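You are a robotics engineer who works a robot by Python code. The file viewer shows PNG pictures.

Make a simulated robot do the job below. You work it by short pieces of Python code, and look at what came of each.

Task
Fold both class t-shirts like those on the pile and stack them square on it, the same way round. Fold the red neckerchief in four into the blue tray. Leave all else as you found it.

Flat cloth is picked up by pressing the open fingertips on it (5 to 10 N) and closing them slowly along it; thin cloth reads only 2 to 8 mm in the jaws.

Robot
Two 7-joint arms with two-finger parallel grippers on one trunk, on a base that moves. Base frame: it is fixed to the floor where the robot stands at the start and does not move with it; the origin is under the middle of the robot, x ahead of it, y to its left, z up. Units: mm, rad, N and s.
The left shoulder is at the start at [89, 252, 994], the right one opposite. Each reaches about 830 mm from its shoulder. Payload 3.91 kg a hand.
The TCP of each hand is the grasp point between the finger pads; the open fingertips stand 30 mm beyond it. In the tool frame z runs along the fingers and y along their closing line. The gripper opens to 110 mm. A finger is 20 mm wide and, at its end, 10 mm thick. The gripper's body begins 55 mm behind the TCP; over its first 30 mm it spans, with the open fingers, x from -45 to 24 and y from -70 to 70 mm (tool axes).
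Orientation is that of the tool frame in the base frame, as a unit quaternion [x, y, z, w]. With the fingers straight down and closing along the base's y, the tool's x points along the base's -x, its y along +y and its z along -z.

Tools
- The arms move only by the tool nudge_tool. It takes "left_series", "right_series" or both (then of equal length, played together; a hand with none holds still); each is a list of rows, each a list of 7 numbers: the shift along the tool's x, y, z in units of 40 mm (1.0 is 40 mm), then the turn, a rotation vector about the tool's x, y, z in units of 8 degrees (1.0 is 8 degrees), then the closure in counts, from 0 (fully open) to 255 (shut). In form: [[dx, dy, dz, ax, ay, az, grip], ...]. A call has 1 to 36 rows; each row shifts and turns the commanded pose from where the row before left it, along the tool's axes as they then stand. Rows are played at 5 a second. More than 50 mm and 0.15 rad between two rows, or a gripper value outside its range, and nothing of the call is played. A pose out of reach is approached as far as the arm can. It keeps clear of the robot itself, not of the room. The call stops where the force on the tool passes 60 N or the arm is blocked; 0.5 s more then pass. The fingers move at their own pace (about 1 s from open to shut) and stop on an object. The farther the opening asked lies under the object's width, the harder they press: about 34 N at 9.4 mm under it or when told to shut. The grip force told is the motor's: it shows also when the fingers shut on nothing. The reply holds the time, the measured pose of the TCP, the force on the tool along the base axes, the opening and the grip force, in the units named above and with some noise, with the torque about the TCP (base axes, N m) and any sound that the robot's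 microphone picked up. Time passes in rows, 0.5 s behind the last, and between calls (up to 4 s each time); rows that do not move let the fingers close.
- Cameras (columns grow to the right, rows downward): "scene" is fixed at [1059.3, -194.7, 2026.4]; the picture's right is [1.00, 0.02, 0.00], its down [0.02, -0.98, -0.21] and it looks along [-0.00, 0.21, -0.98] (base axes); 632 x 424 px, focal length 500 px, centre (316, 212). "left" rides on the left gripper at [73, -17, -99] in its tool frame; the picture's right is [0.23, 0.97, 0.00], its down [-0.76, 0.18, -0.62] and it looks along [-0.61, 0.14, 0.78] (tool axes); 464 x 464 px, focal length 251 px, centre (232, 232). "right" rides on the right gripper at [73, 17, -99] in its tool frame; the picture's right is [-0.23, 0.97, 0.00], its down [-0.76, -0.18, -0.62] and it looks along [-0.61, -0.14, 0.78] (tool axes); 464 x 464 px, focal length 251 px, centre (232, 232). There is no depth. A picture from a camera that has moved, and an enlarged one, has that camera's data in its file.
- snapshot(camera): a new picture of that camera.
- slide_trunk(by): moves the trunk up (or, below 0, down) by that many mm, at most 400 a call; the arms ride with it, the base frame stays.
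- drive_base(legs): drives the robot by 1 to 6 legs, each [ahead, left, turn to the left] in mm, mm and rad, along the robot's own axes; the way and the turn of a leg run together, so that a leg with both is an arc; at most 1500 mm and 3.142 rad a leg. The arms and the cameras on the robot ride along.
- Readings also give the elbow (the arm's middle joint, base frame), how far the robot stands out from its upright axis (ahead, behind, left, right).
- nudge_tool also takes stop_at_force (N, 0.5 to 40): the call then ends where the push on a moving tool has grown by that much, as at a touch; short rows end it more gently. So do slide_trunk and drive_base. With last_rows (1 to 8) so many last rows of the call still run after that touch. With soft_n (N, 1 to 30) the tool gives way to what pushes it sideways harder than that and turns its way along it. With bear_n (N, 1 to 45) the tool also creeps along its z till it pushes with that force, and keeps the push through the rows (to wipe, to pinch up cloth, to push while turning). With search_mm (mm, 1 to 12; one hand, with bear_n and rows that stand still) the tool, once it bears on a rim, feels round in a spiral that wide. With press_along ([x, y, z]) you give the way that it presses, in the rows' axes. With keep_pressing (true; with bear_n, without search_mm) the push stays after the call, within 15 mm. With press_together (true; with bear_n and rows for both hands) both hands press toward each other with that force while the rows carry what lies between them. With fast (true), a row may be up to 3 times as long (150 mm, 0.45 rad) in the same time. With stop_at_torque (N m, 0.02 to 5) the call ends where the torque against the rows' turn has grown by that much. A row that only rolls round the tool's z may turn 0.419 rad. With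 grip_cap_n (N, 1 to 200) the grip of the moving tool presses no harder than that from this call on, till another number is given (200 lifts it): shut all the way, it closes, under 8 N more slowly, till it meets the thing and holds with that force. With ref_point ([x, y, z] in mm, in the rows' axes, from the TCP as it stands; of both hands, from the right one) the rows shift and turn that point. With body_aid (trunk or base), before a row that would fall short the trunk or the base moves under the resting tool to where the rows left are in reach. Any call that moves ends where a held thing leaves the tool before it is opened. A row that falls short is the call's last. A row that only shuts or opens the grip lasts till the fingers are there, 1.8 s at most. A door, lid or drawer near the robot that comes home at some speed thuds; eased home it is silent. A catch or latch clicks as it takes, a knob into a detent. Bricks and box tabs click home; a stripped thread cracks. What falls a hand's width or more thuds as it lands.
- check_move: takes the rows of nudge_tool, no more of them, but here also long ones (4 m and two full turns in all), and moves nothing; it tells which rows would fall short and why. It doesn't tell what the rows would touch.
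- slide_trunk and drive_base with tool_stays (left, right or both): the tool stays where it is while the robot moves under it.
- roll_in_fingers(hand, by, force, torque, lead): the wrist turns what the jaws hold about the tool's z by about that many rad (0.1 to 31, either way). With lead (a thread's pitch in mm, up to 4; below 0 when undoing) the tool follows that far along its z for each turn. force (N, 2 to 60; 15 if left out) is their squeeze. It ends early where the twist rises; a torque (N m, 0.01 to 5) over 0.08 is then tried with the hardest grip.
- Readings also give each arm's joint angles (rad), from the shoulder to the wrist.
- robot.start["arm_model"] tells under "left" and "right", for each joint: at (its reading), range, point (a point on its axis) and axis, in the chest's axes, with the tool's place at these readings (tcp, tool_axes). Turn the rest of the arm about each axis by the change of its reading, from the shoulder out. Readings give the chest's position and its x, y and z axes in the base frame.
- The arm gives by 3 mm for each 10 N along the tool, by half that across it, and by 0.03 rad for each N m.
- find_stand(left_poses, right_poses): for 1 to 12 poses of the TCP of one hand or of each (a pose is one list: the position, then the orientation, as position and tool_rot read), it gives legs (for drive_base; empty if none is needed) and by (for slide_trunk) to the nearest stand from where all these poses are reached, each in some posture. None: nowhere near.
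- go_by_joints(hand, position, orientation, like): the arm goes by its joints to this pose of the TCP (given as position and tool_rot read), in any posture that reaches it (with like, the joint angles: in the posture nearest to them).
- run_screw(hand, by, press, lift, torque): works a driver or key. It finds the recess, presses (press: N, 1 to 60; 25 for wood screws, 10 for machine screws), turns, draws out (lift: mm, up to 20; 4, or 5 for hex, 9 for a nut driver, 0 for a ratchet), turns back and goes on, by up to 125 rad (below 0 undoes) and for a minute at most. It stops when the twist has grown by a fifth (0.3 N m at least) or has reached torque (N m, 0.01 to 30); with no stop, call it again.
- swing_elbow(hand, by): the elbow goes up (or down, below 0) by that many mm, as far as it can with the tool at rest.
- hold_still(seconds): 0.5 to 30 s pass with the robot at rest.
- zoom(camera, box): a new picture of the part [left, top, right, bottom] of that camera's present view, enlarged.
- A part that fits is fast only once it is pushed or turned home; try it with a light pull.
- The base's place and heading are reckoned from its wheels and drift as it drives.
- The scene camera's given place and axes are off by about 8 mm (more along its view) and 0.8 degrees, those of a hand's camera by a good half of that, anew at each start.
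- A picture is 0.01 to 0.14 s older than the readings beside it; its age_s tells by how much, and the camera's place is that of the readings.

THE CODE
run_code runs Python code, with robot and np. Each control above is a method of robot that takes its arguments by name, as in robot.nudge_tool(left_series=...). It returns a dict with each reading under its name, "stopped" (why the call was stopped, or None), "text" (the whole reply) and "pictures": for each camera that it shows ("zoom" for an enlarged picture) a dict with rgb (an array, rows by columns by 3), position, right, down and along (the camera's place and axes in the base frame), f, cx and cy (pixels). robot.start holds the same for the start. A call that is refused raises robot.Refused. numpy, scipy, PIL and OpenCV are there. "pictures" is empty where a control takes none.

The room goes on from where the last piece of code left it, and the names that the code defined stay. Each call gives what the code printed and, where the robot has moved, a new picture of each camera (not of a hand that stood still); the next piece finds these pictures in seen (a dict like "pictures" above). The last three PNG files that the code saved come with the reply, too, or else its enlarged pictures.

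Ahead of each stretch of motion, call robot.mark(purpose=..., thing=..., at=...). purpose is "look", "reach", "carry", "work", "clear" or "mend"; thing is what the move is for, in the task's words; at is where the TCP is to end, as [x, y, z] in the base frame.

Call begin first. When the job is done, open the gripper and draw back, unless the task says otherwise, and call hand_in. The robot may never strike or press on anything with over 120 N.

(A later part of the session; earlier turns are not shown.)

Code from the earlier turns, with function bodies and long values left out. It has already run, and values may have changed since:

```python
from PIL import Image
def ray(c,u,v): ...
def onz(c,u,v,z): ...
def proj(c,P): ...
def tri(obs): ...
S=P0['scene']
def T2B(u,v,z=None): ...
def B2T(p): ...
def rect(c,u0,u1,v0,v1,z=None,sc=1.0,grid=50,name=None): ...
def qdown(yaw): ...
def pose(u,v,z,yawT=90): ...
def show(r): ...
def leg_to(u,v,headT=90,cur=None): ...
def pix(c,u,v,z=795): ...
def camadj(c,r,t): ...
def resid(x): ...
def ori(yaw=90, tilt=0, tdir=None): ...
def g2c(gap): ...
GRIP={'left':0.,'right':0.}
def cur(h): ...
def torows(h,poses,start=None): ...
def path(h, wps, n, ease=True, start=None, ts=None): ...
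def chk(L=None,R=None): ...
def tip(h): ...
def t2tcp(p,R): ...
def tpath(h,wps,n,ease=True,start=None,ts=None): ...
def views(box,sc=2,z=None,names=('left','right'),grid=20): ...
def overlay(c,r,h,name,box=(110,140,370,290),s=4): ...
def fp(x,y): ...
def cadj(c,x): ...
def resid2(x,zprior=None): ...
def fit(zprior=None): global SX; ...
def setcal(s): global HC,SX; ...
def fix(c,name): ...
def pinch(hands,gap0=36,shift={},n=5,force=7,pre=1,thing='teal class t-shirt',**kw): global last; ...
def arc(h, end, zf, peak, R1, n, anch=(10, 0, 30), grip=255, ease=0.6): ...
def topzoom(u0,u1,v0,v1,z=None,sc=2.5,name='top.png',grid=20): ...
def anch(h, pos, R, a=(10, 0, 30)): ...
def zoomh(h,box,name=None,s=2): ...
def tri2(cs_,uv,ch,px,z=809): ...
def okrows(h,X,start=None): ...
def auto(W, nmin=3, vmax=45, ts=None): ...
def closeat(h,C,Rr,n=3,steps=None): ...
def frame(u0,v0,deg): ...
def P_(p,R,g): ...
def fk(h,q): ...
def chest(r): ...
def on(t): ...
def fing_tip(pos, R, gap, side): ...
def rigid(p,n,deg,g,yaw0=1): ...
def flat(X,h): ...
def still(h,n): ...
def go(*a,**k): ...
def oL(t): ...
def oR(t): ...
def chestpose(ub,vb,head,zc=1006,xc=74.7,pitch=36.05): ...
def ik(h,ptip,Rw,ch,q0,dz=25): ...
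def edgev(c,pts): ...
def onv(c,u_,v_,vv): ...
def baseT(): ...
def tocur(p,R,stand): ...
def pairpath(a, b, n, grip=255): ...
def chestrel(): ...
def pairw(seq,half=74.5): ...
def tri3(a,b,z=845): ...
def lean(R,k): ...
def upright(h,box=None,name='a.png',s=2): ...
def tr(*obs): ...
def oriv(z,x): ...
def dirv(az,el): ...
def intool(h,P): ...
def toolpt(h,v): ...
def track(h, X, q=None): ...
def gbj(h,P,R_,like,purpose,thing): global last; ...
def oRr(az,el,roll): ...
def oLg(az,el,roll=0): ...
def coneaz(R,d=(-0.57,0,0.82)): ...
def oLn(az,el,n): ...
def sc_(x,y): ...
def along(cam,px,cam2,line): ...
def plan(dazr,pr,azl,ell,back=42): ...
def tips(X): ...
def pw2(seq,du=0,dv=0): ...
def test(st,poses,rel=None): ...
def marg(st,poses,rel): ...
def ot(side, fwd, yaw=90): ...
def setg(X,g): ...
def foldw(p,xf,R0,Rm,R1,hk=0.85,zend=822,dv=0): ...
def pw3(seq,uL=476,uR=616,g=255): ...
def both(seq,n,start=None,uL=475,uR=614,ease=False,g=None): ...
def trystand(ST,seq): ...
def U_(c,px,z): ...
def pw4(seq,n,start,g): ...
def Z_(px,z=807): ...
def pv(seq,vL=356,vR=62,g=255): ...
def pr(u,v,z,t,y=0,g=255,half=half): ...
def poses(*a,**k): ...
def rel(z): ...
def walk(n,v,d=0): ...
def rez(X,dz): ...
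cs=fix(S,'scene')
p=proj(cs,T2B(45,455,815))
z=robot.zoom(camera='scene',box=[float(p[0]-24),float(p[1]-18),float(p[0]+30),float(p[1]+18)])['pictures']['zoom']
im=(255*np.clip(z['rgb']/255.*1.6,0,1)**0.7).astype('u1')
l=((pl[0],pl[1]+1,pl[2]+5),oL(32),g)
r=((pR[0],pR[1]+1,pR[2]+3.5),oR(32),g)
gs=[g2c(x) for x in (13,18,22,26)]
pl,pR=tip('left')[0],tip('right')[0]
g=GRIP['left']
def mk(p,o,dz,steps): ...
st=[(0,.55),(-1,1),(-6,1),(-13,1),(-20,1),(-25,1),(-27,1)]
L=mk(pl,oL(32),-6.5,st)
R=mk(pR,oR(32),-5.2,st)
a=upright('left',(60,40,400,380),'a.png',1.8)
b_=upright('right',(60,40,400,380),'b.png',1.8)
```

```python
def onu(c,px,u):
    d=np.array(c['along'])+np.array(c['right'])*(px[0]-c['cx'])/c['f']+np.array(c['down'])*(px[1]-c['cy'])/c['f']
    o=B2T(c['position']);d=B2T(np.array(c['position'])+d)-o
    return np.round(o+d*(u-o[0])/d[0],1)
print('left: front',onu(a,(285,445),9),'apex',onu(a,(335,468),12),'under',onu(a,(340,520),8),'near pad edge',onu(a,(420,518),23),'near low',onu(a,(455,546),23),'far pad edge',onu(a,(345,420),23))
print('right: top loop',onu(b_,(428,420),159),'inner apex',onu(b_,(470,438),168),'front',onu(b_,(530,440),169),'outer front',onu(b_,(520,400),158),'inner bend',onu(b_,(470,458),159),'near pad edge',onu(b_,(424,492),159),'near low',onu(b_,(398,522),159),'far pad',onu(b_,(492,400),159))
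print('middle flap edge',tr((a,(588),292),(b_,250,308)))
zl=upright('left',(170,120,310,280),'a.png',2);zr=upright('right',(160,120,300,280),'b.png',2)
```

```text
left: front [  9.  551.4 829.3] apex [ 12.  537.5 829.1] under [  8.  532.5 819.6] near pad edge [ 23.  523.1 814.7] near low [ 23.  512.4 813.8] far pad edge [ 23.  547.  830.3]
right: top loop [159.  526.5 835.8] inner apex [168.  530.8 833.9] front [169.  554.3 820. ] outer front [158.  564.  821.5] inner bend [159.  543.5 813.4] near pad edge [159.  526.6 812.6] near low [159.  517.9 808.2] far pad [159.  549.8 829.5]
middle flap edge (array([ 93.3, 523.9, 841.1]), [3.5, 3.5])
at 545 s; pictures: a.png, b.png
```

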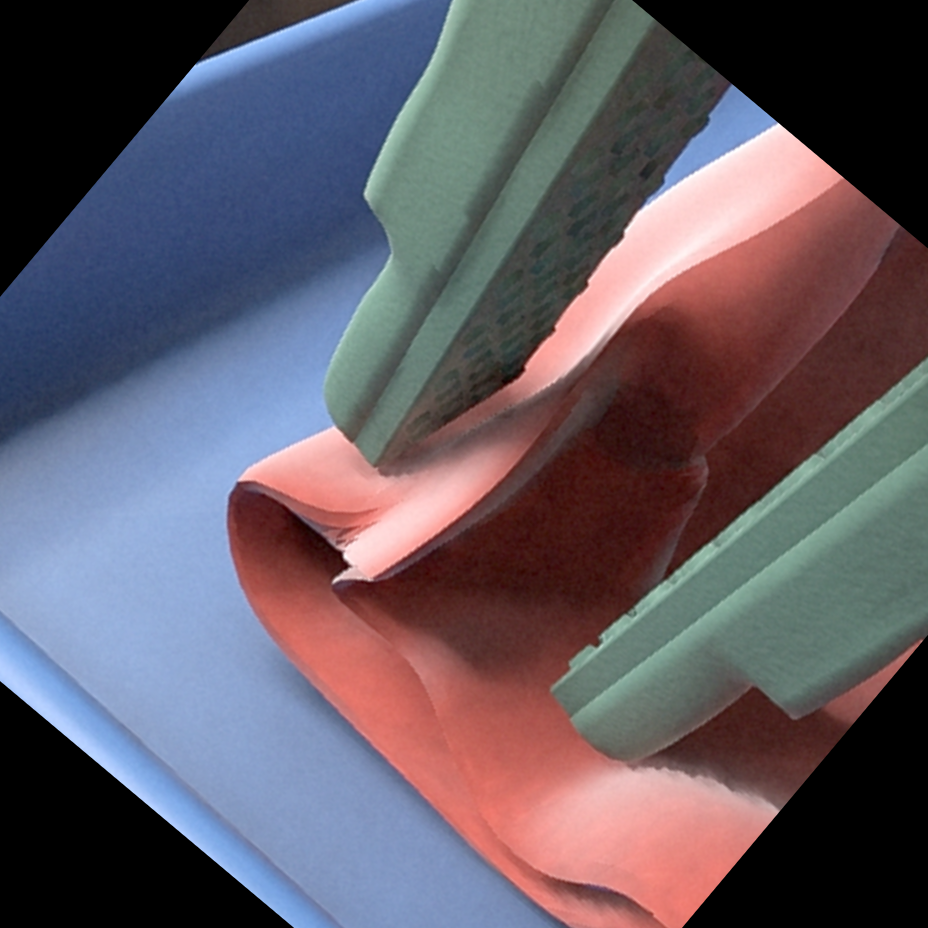

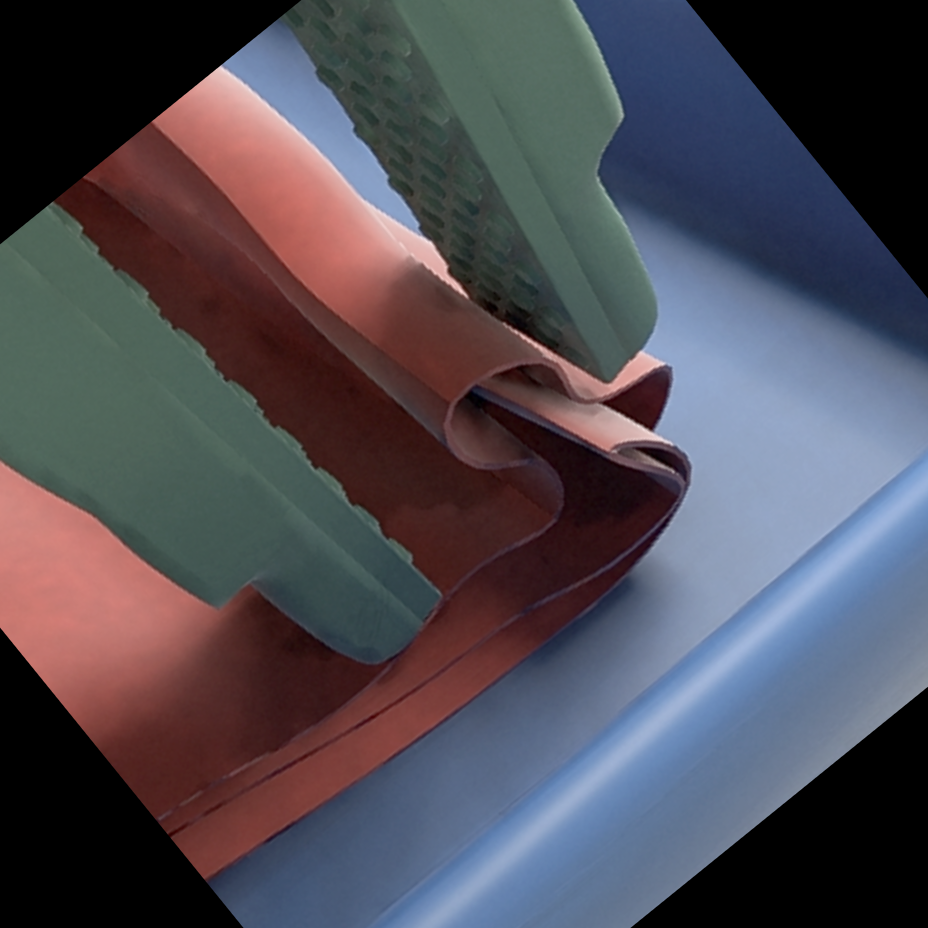

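```python
Ns=[(526,819,26,32),(532,823,26,32),(539,829,26,32),(546,834,26,32),(554,836,26,32.5),(561,834,22,33),(567,829,18,33.5),(571,823,14,34),(573,819,14,34),(573,816.5,14,34)]
def rowsN(Ns,u,o,dz):
    return [P_(np.array([u,v+g/2*np.cos(np.radians(t)),z+dz+g/2*np.sin(np.radians(t))]),o(t),g2c(g)) for v,z,g,t in Ns]
L=rowsN(Ns,31.4,oL,0);R=rowsN(Ns,150.0,oR,3)
ck=chk(L,R)['text'];print(ck[:300],test(baseT(),poses(90.5,579,821,34,half=59.3)))
assert 'every row is in reach' in ck
res=go(L,R,'work','red neckerchief')
c=topzoom(-60,260,340,660,z=812,sc=3,name='tray.png')
a=upright('left',(60,40,400,380),'a.png',1.8);b_=upright('right',(60,40,400,380),'b.png',1.8)
```

```text
every row is in reach ['l626 j2=0.02 j6=-0.84', 'r631 j2=-0.11 j6=-0.95']
stopped: None t 547.9 base [507.5, -189.6, 0.942] chest [541.4, -142.7, 1086.0]
  left T [ 31.6 561.2 845.6] F [0.3, 1.3, 1.2] gap 14.1 grip 0.0 elbow [ -92.  174. 1029.]
  right T [149.5 561.8 848.1] F [0.3, -0.7, 4.8] gap 13.9 grip 0.1 elbow [ 338.  214. 1047.]
  >> ["left joints allow a turn about the tool's z of: [2.094, -4.189]", "right joints allow a turn about the tool's z of: [3.665, -2.269]", 'stops so far: 1']
   left tip [ 31.6 577.9 820.7] joints [1.97, 0.04, -1.484, 0.649, 1.087, -0.997, -0.953]
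   right tip [149.3 578.5 823.2] joints [2.046, -0.079, -1.726, 0.579, 1.196, -1.021, -0.649]
at 548 s; pictures: scene, right, left, tray.png, a.png, b.png
```

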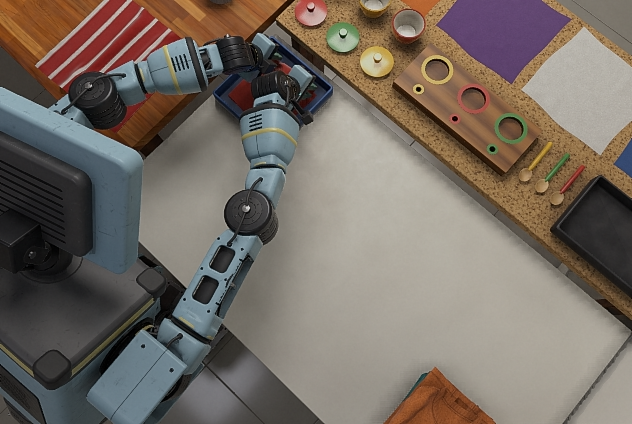

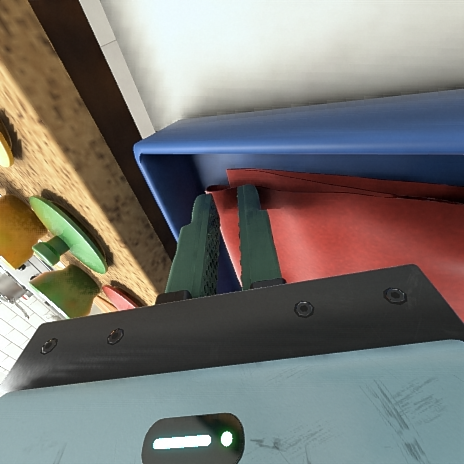

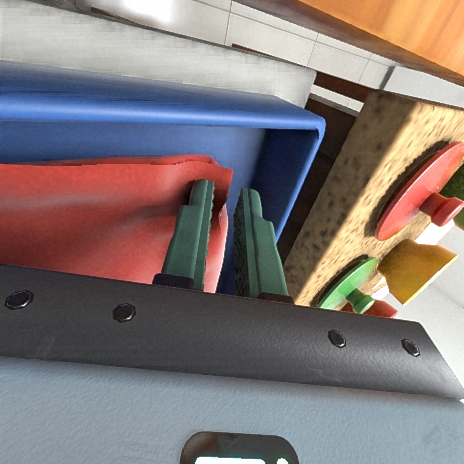

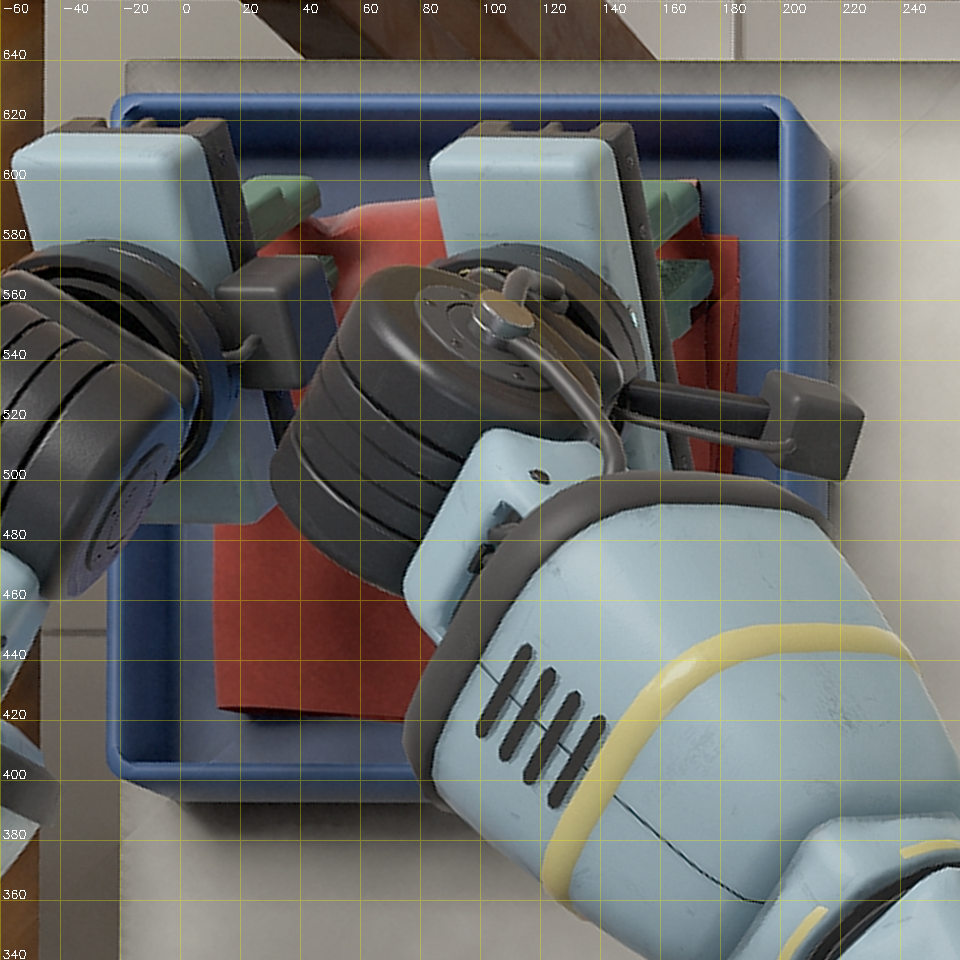

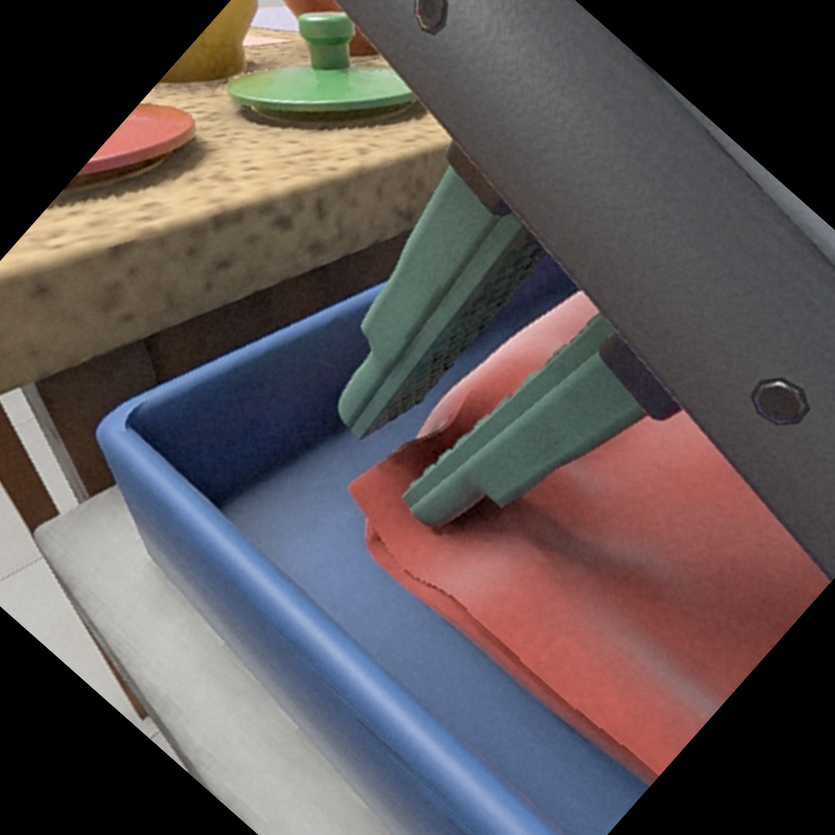

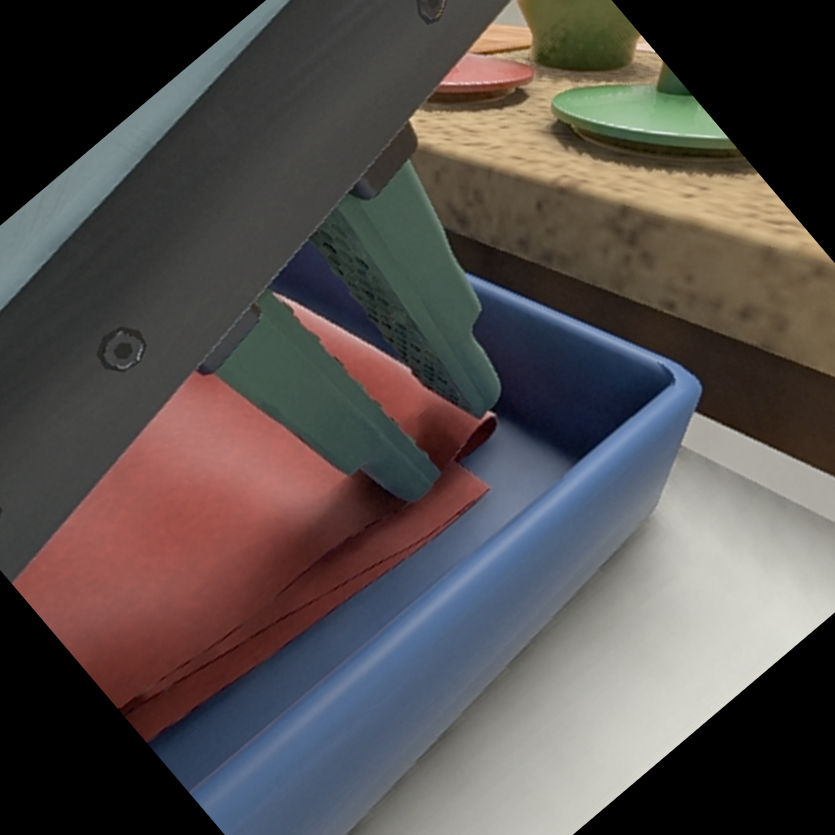

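```python
g0=GRIP['left']
W={'left':[((31.5,570,845),oL(34),g0),((32,535,895),oL(32),g2c(40)),((36,430,965),oL(25),0),((40,320,990),oL(20),0)],
   'right':[((149.5,570,847),oR(34),g0),((152,535,897),oR(32),g2c(40)),((180,430,965),oR(25),0),((215,320,990),oR(20),0)]}
L,R=auto(W,nmin=13)
T=tips(L)
def gsched(X):
    T=tips(X);return [(p,r,g0 if t[2]<850 else float(np.interp(t[2],[850,960],[g0,0]))) for (p,r,g),t in zip(X,T)]
L,R=gsched(L),gsched(R)
print(np.round(np.c_[tips(L),[x[2] for x in L]]));ck=chk(L,R)['text'];print(ck[:300])
assert 'every row is in reach' in ck
res=go(L,R,'clear','red neckerchief')
c=topzoom(-40,240,370,650,z=815,sc=3.5,name='tray.png')
a=upright('left',None,'a.png',2);b_=upright('right',None,'b.png',2)
```

```text
[[ 32. 574. 836. 223.]
 [ 32. 566. 854. 215.]
 [ 32. 552. 875. 173.]
 [ 32. 535. 895. 131.]
 [ 33. 513. 915.  91.]
 [ 34. 488. 934.  52.]
 [ 35. 461. 951.  18.]
 [ 36. 433. 964.   0.]
 [ 37. 406. 973.   0.]
 [ 38. 380. 980.   0.]
 [ 39. 356. 985.   0.]
 [ 39. 336. 989.   0.]
 [ 40. 320. 990.   0.]]
every row is in reach
stopped: None t 550.9 base [507.5, -189.6, 0.942] chest [542.0, -142.2, 1085.3]
  left T [  38.4  310.3 1018. ] F [0.0, 0.6, -0.1] gap 110.0 grip 0.1 elbow [-239.  131. 1123.]
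  right T [ 215.3  310.3 1017.2] F [0.9, -0.4, 0.9] gap 110.0 grip 0.1 elbow [ 519.  198. 1176.]
  >> ["left joints allow a turn about the tool's z of: [2.618, -3.316]", "right joints allow a turn about the tool's z of: [2.967, -2.793]", 'stops so far: 1']
   left tip [ 38.4 320.5 989.8] joints [2.26, 0.501, -1.37, 1.843, 1.431, -1.681, -0.349]
   right tip [215.4 320.6 989. ] joints [2.452, 0.468, -1.592, 1.878, 1.539, -1.585, -0.07]
at 551 s; pictures: scene, right, left, tray.png, a.png, b.png
```

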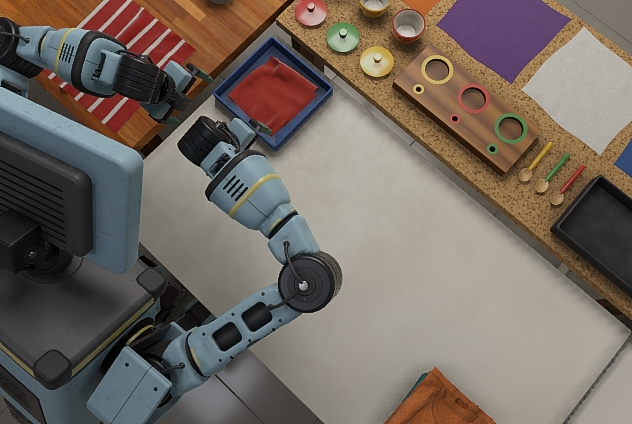

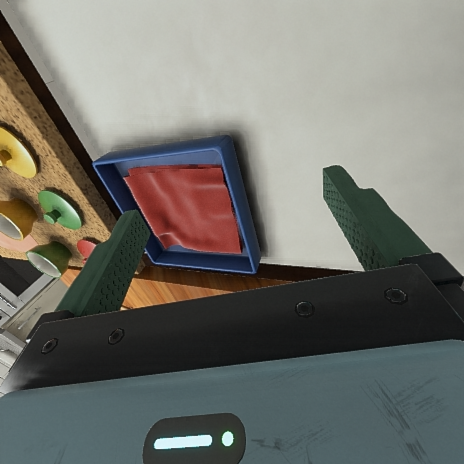

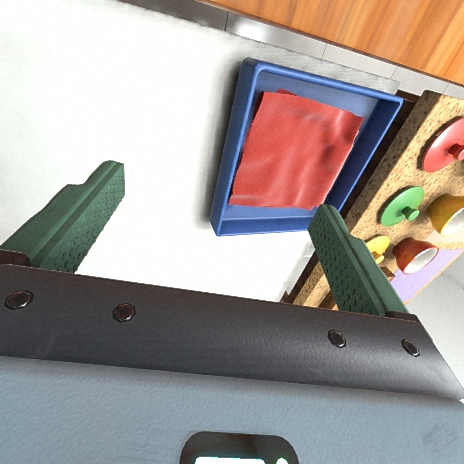

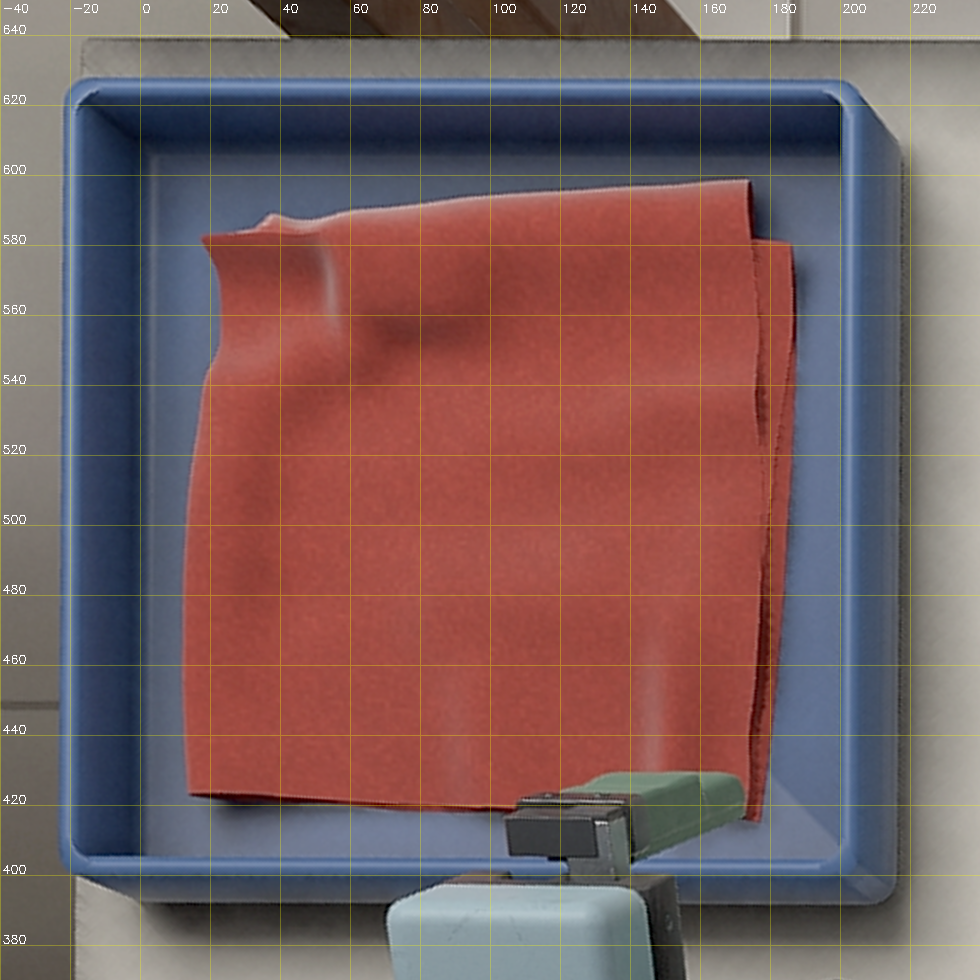

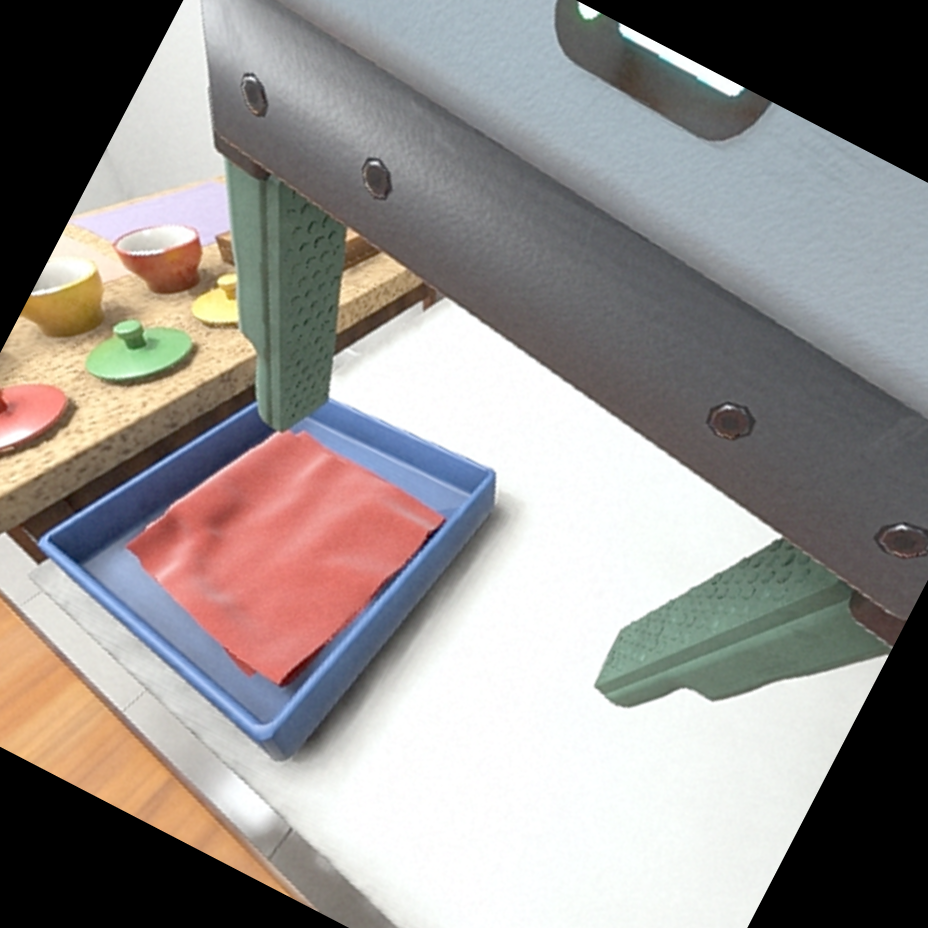

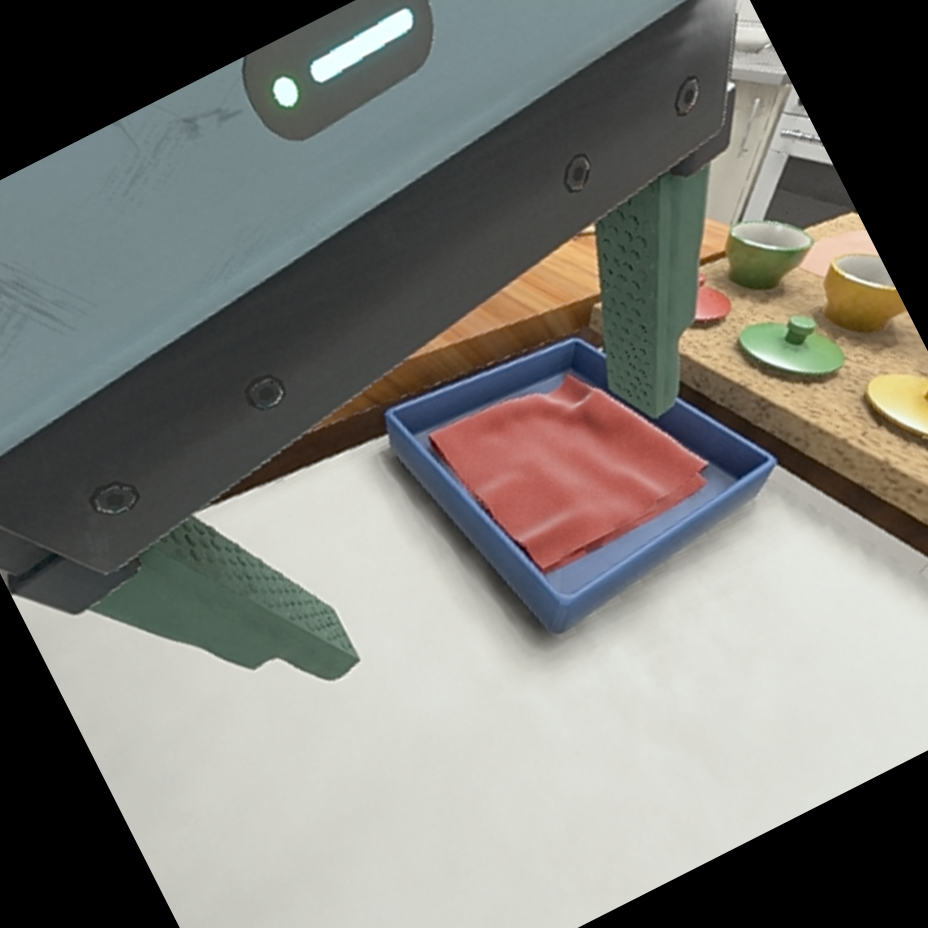

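```python
zl=upright('left',(205,60,385,240),None,1.3);zr=upright('right',(105,125,265,285),None,1.3)
Image.fromarray(np.hstack([zl['rgb'],zr['rgb']])).save('a.png')
now=robot.snapshot(camera='scene')['pictures']['scene']['rgb'];st=robot.start['pictures']['scene']['rgb']
im=np.vstack([st,now]);Image.fromarray((255*(im/255.)**0.75).astype('u1')).resize((948,1272),Image.LANCZOS).save('cmp.png')
z=robot.zoom(camera='scene',box=[360,340,520,424])['pictures']['zoom']
Image.fromarray((255*(z['rgb']/255.)**0.7).astype('u1')).resize((1120,588),Image.LANCZOS).save('pile.png')
```

```text
at 551 s; pictures: a.png, cmp.png, pile.png
```

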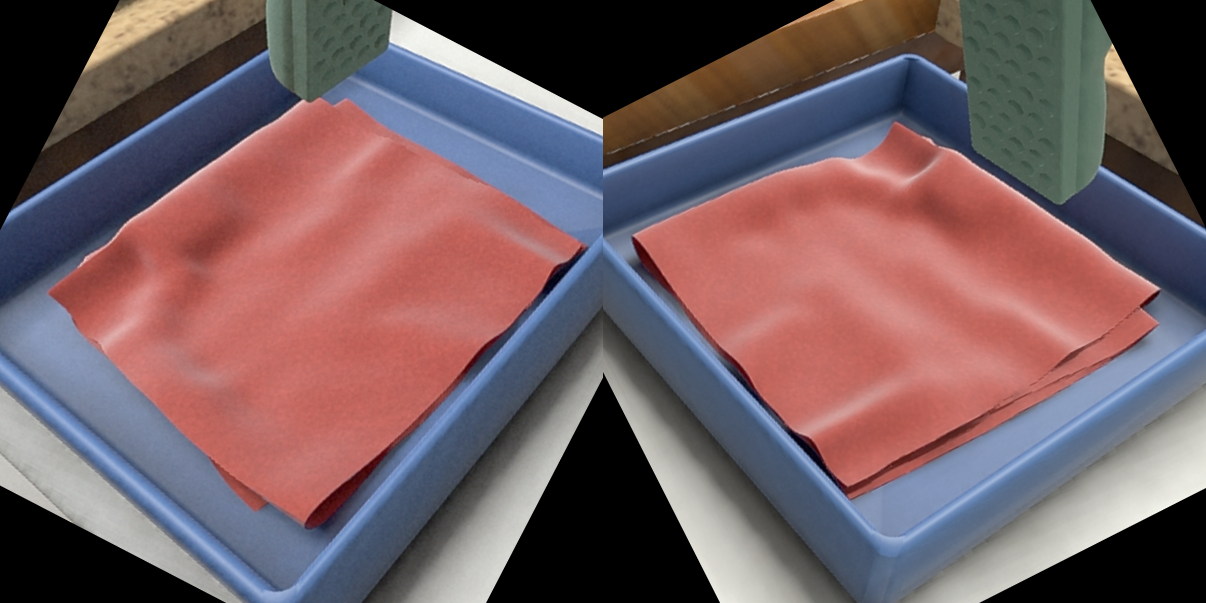

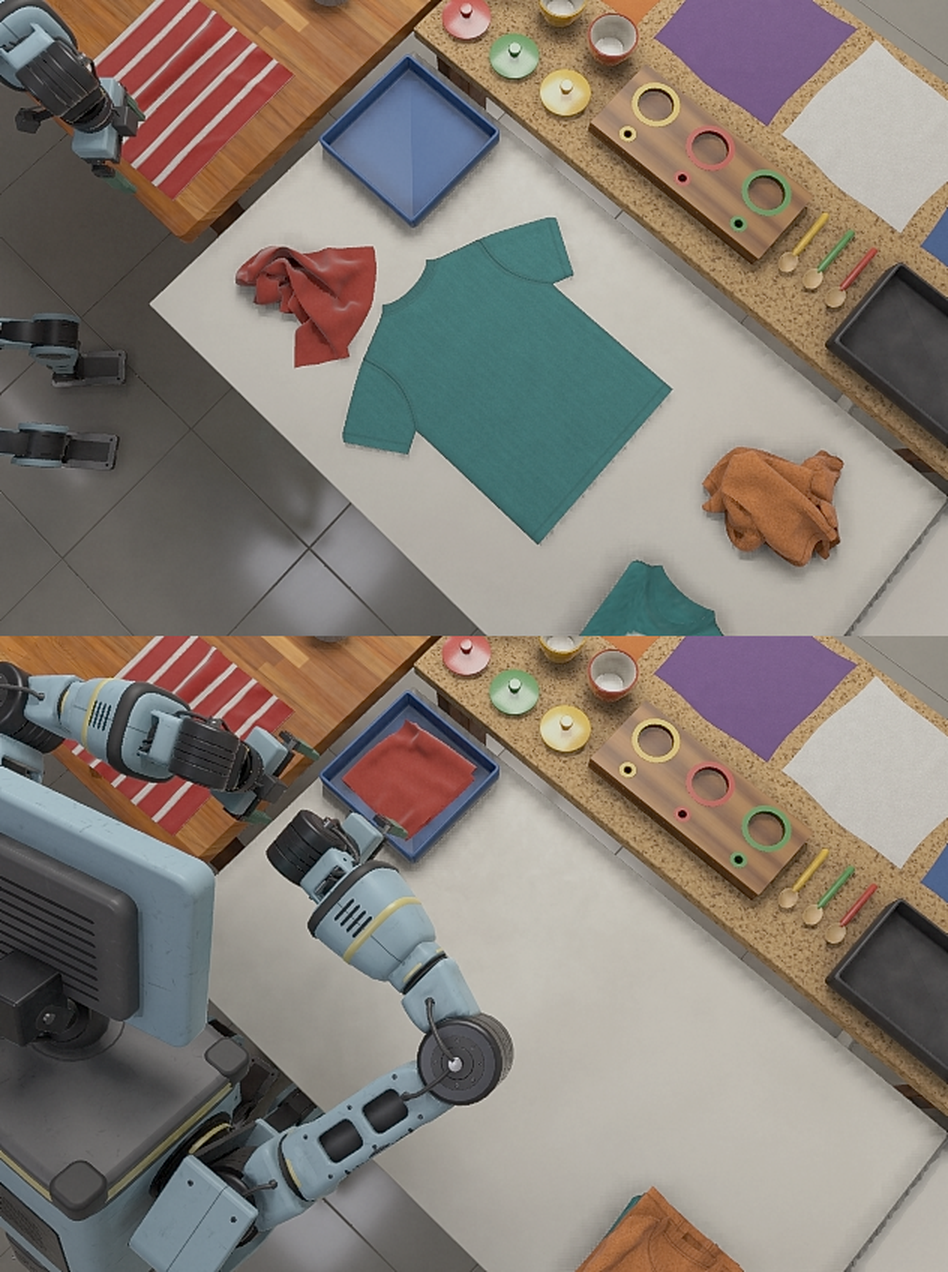

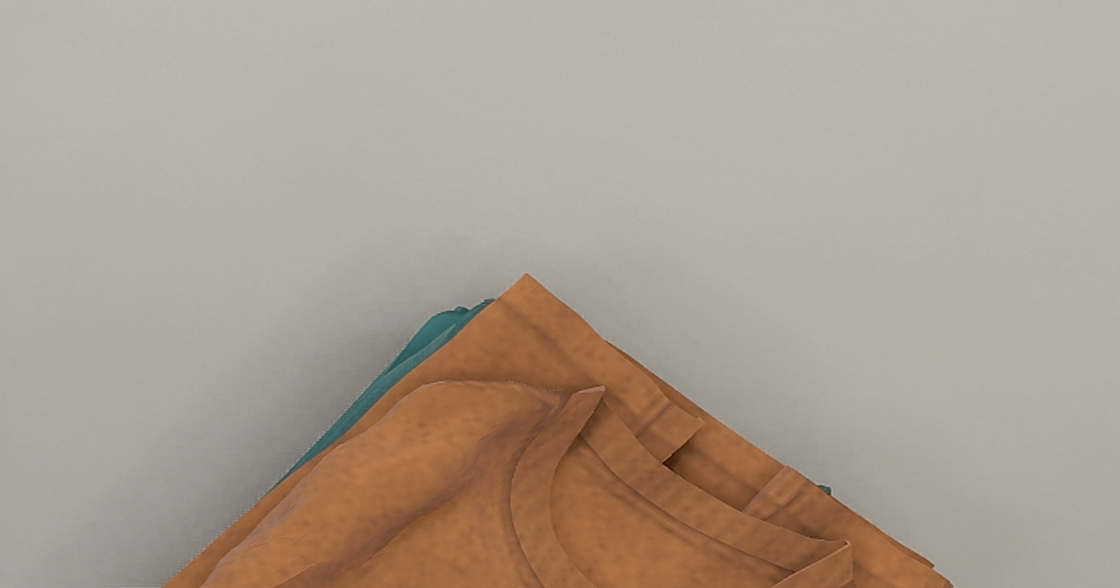

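Request:
hand_in()

```text
Handed in.
```

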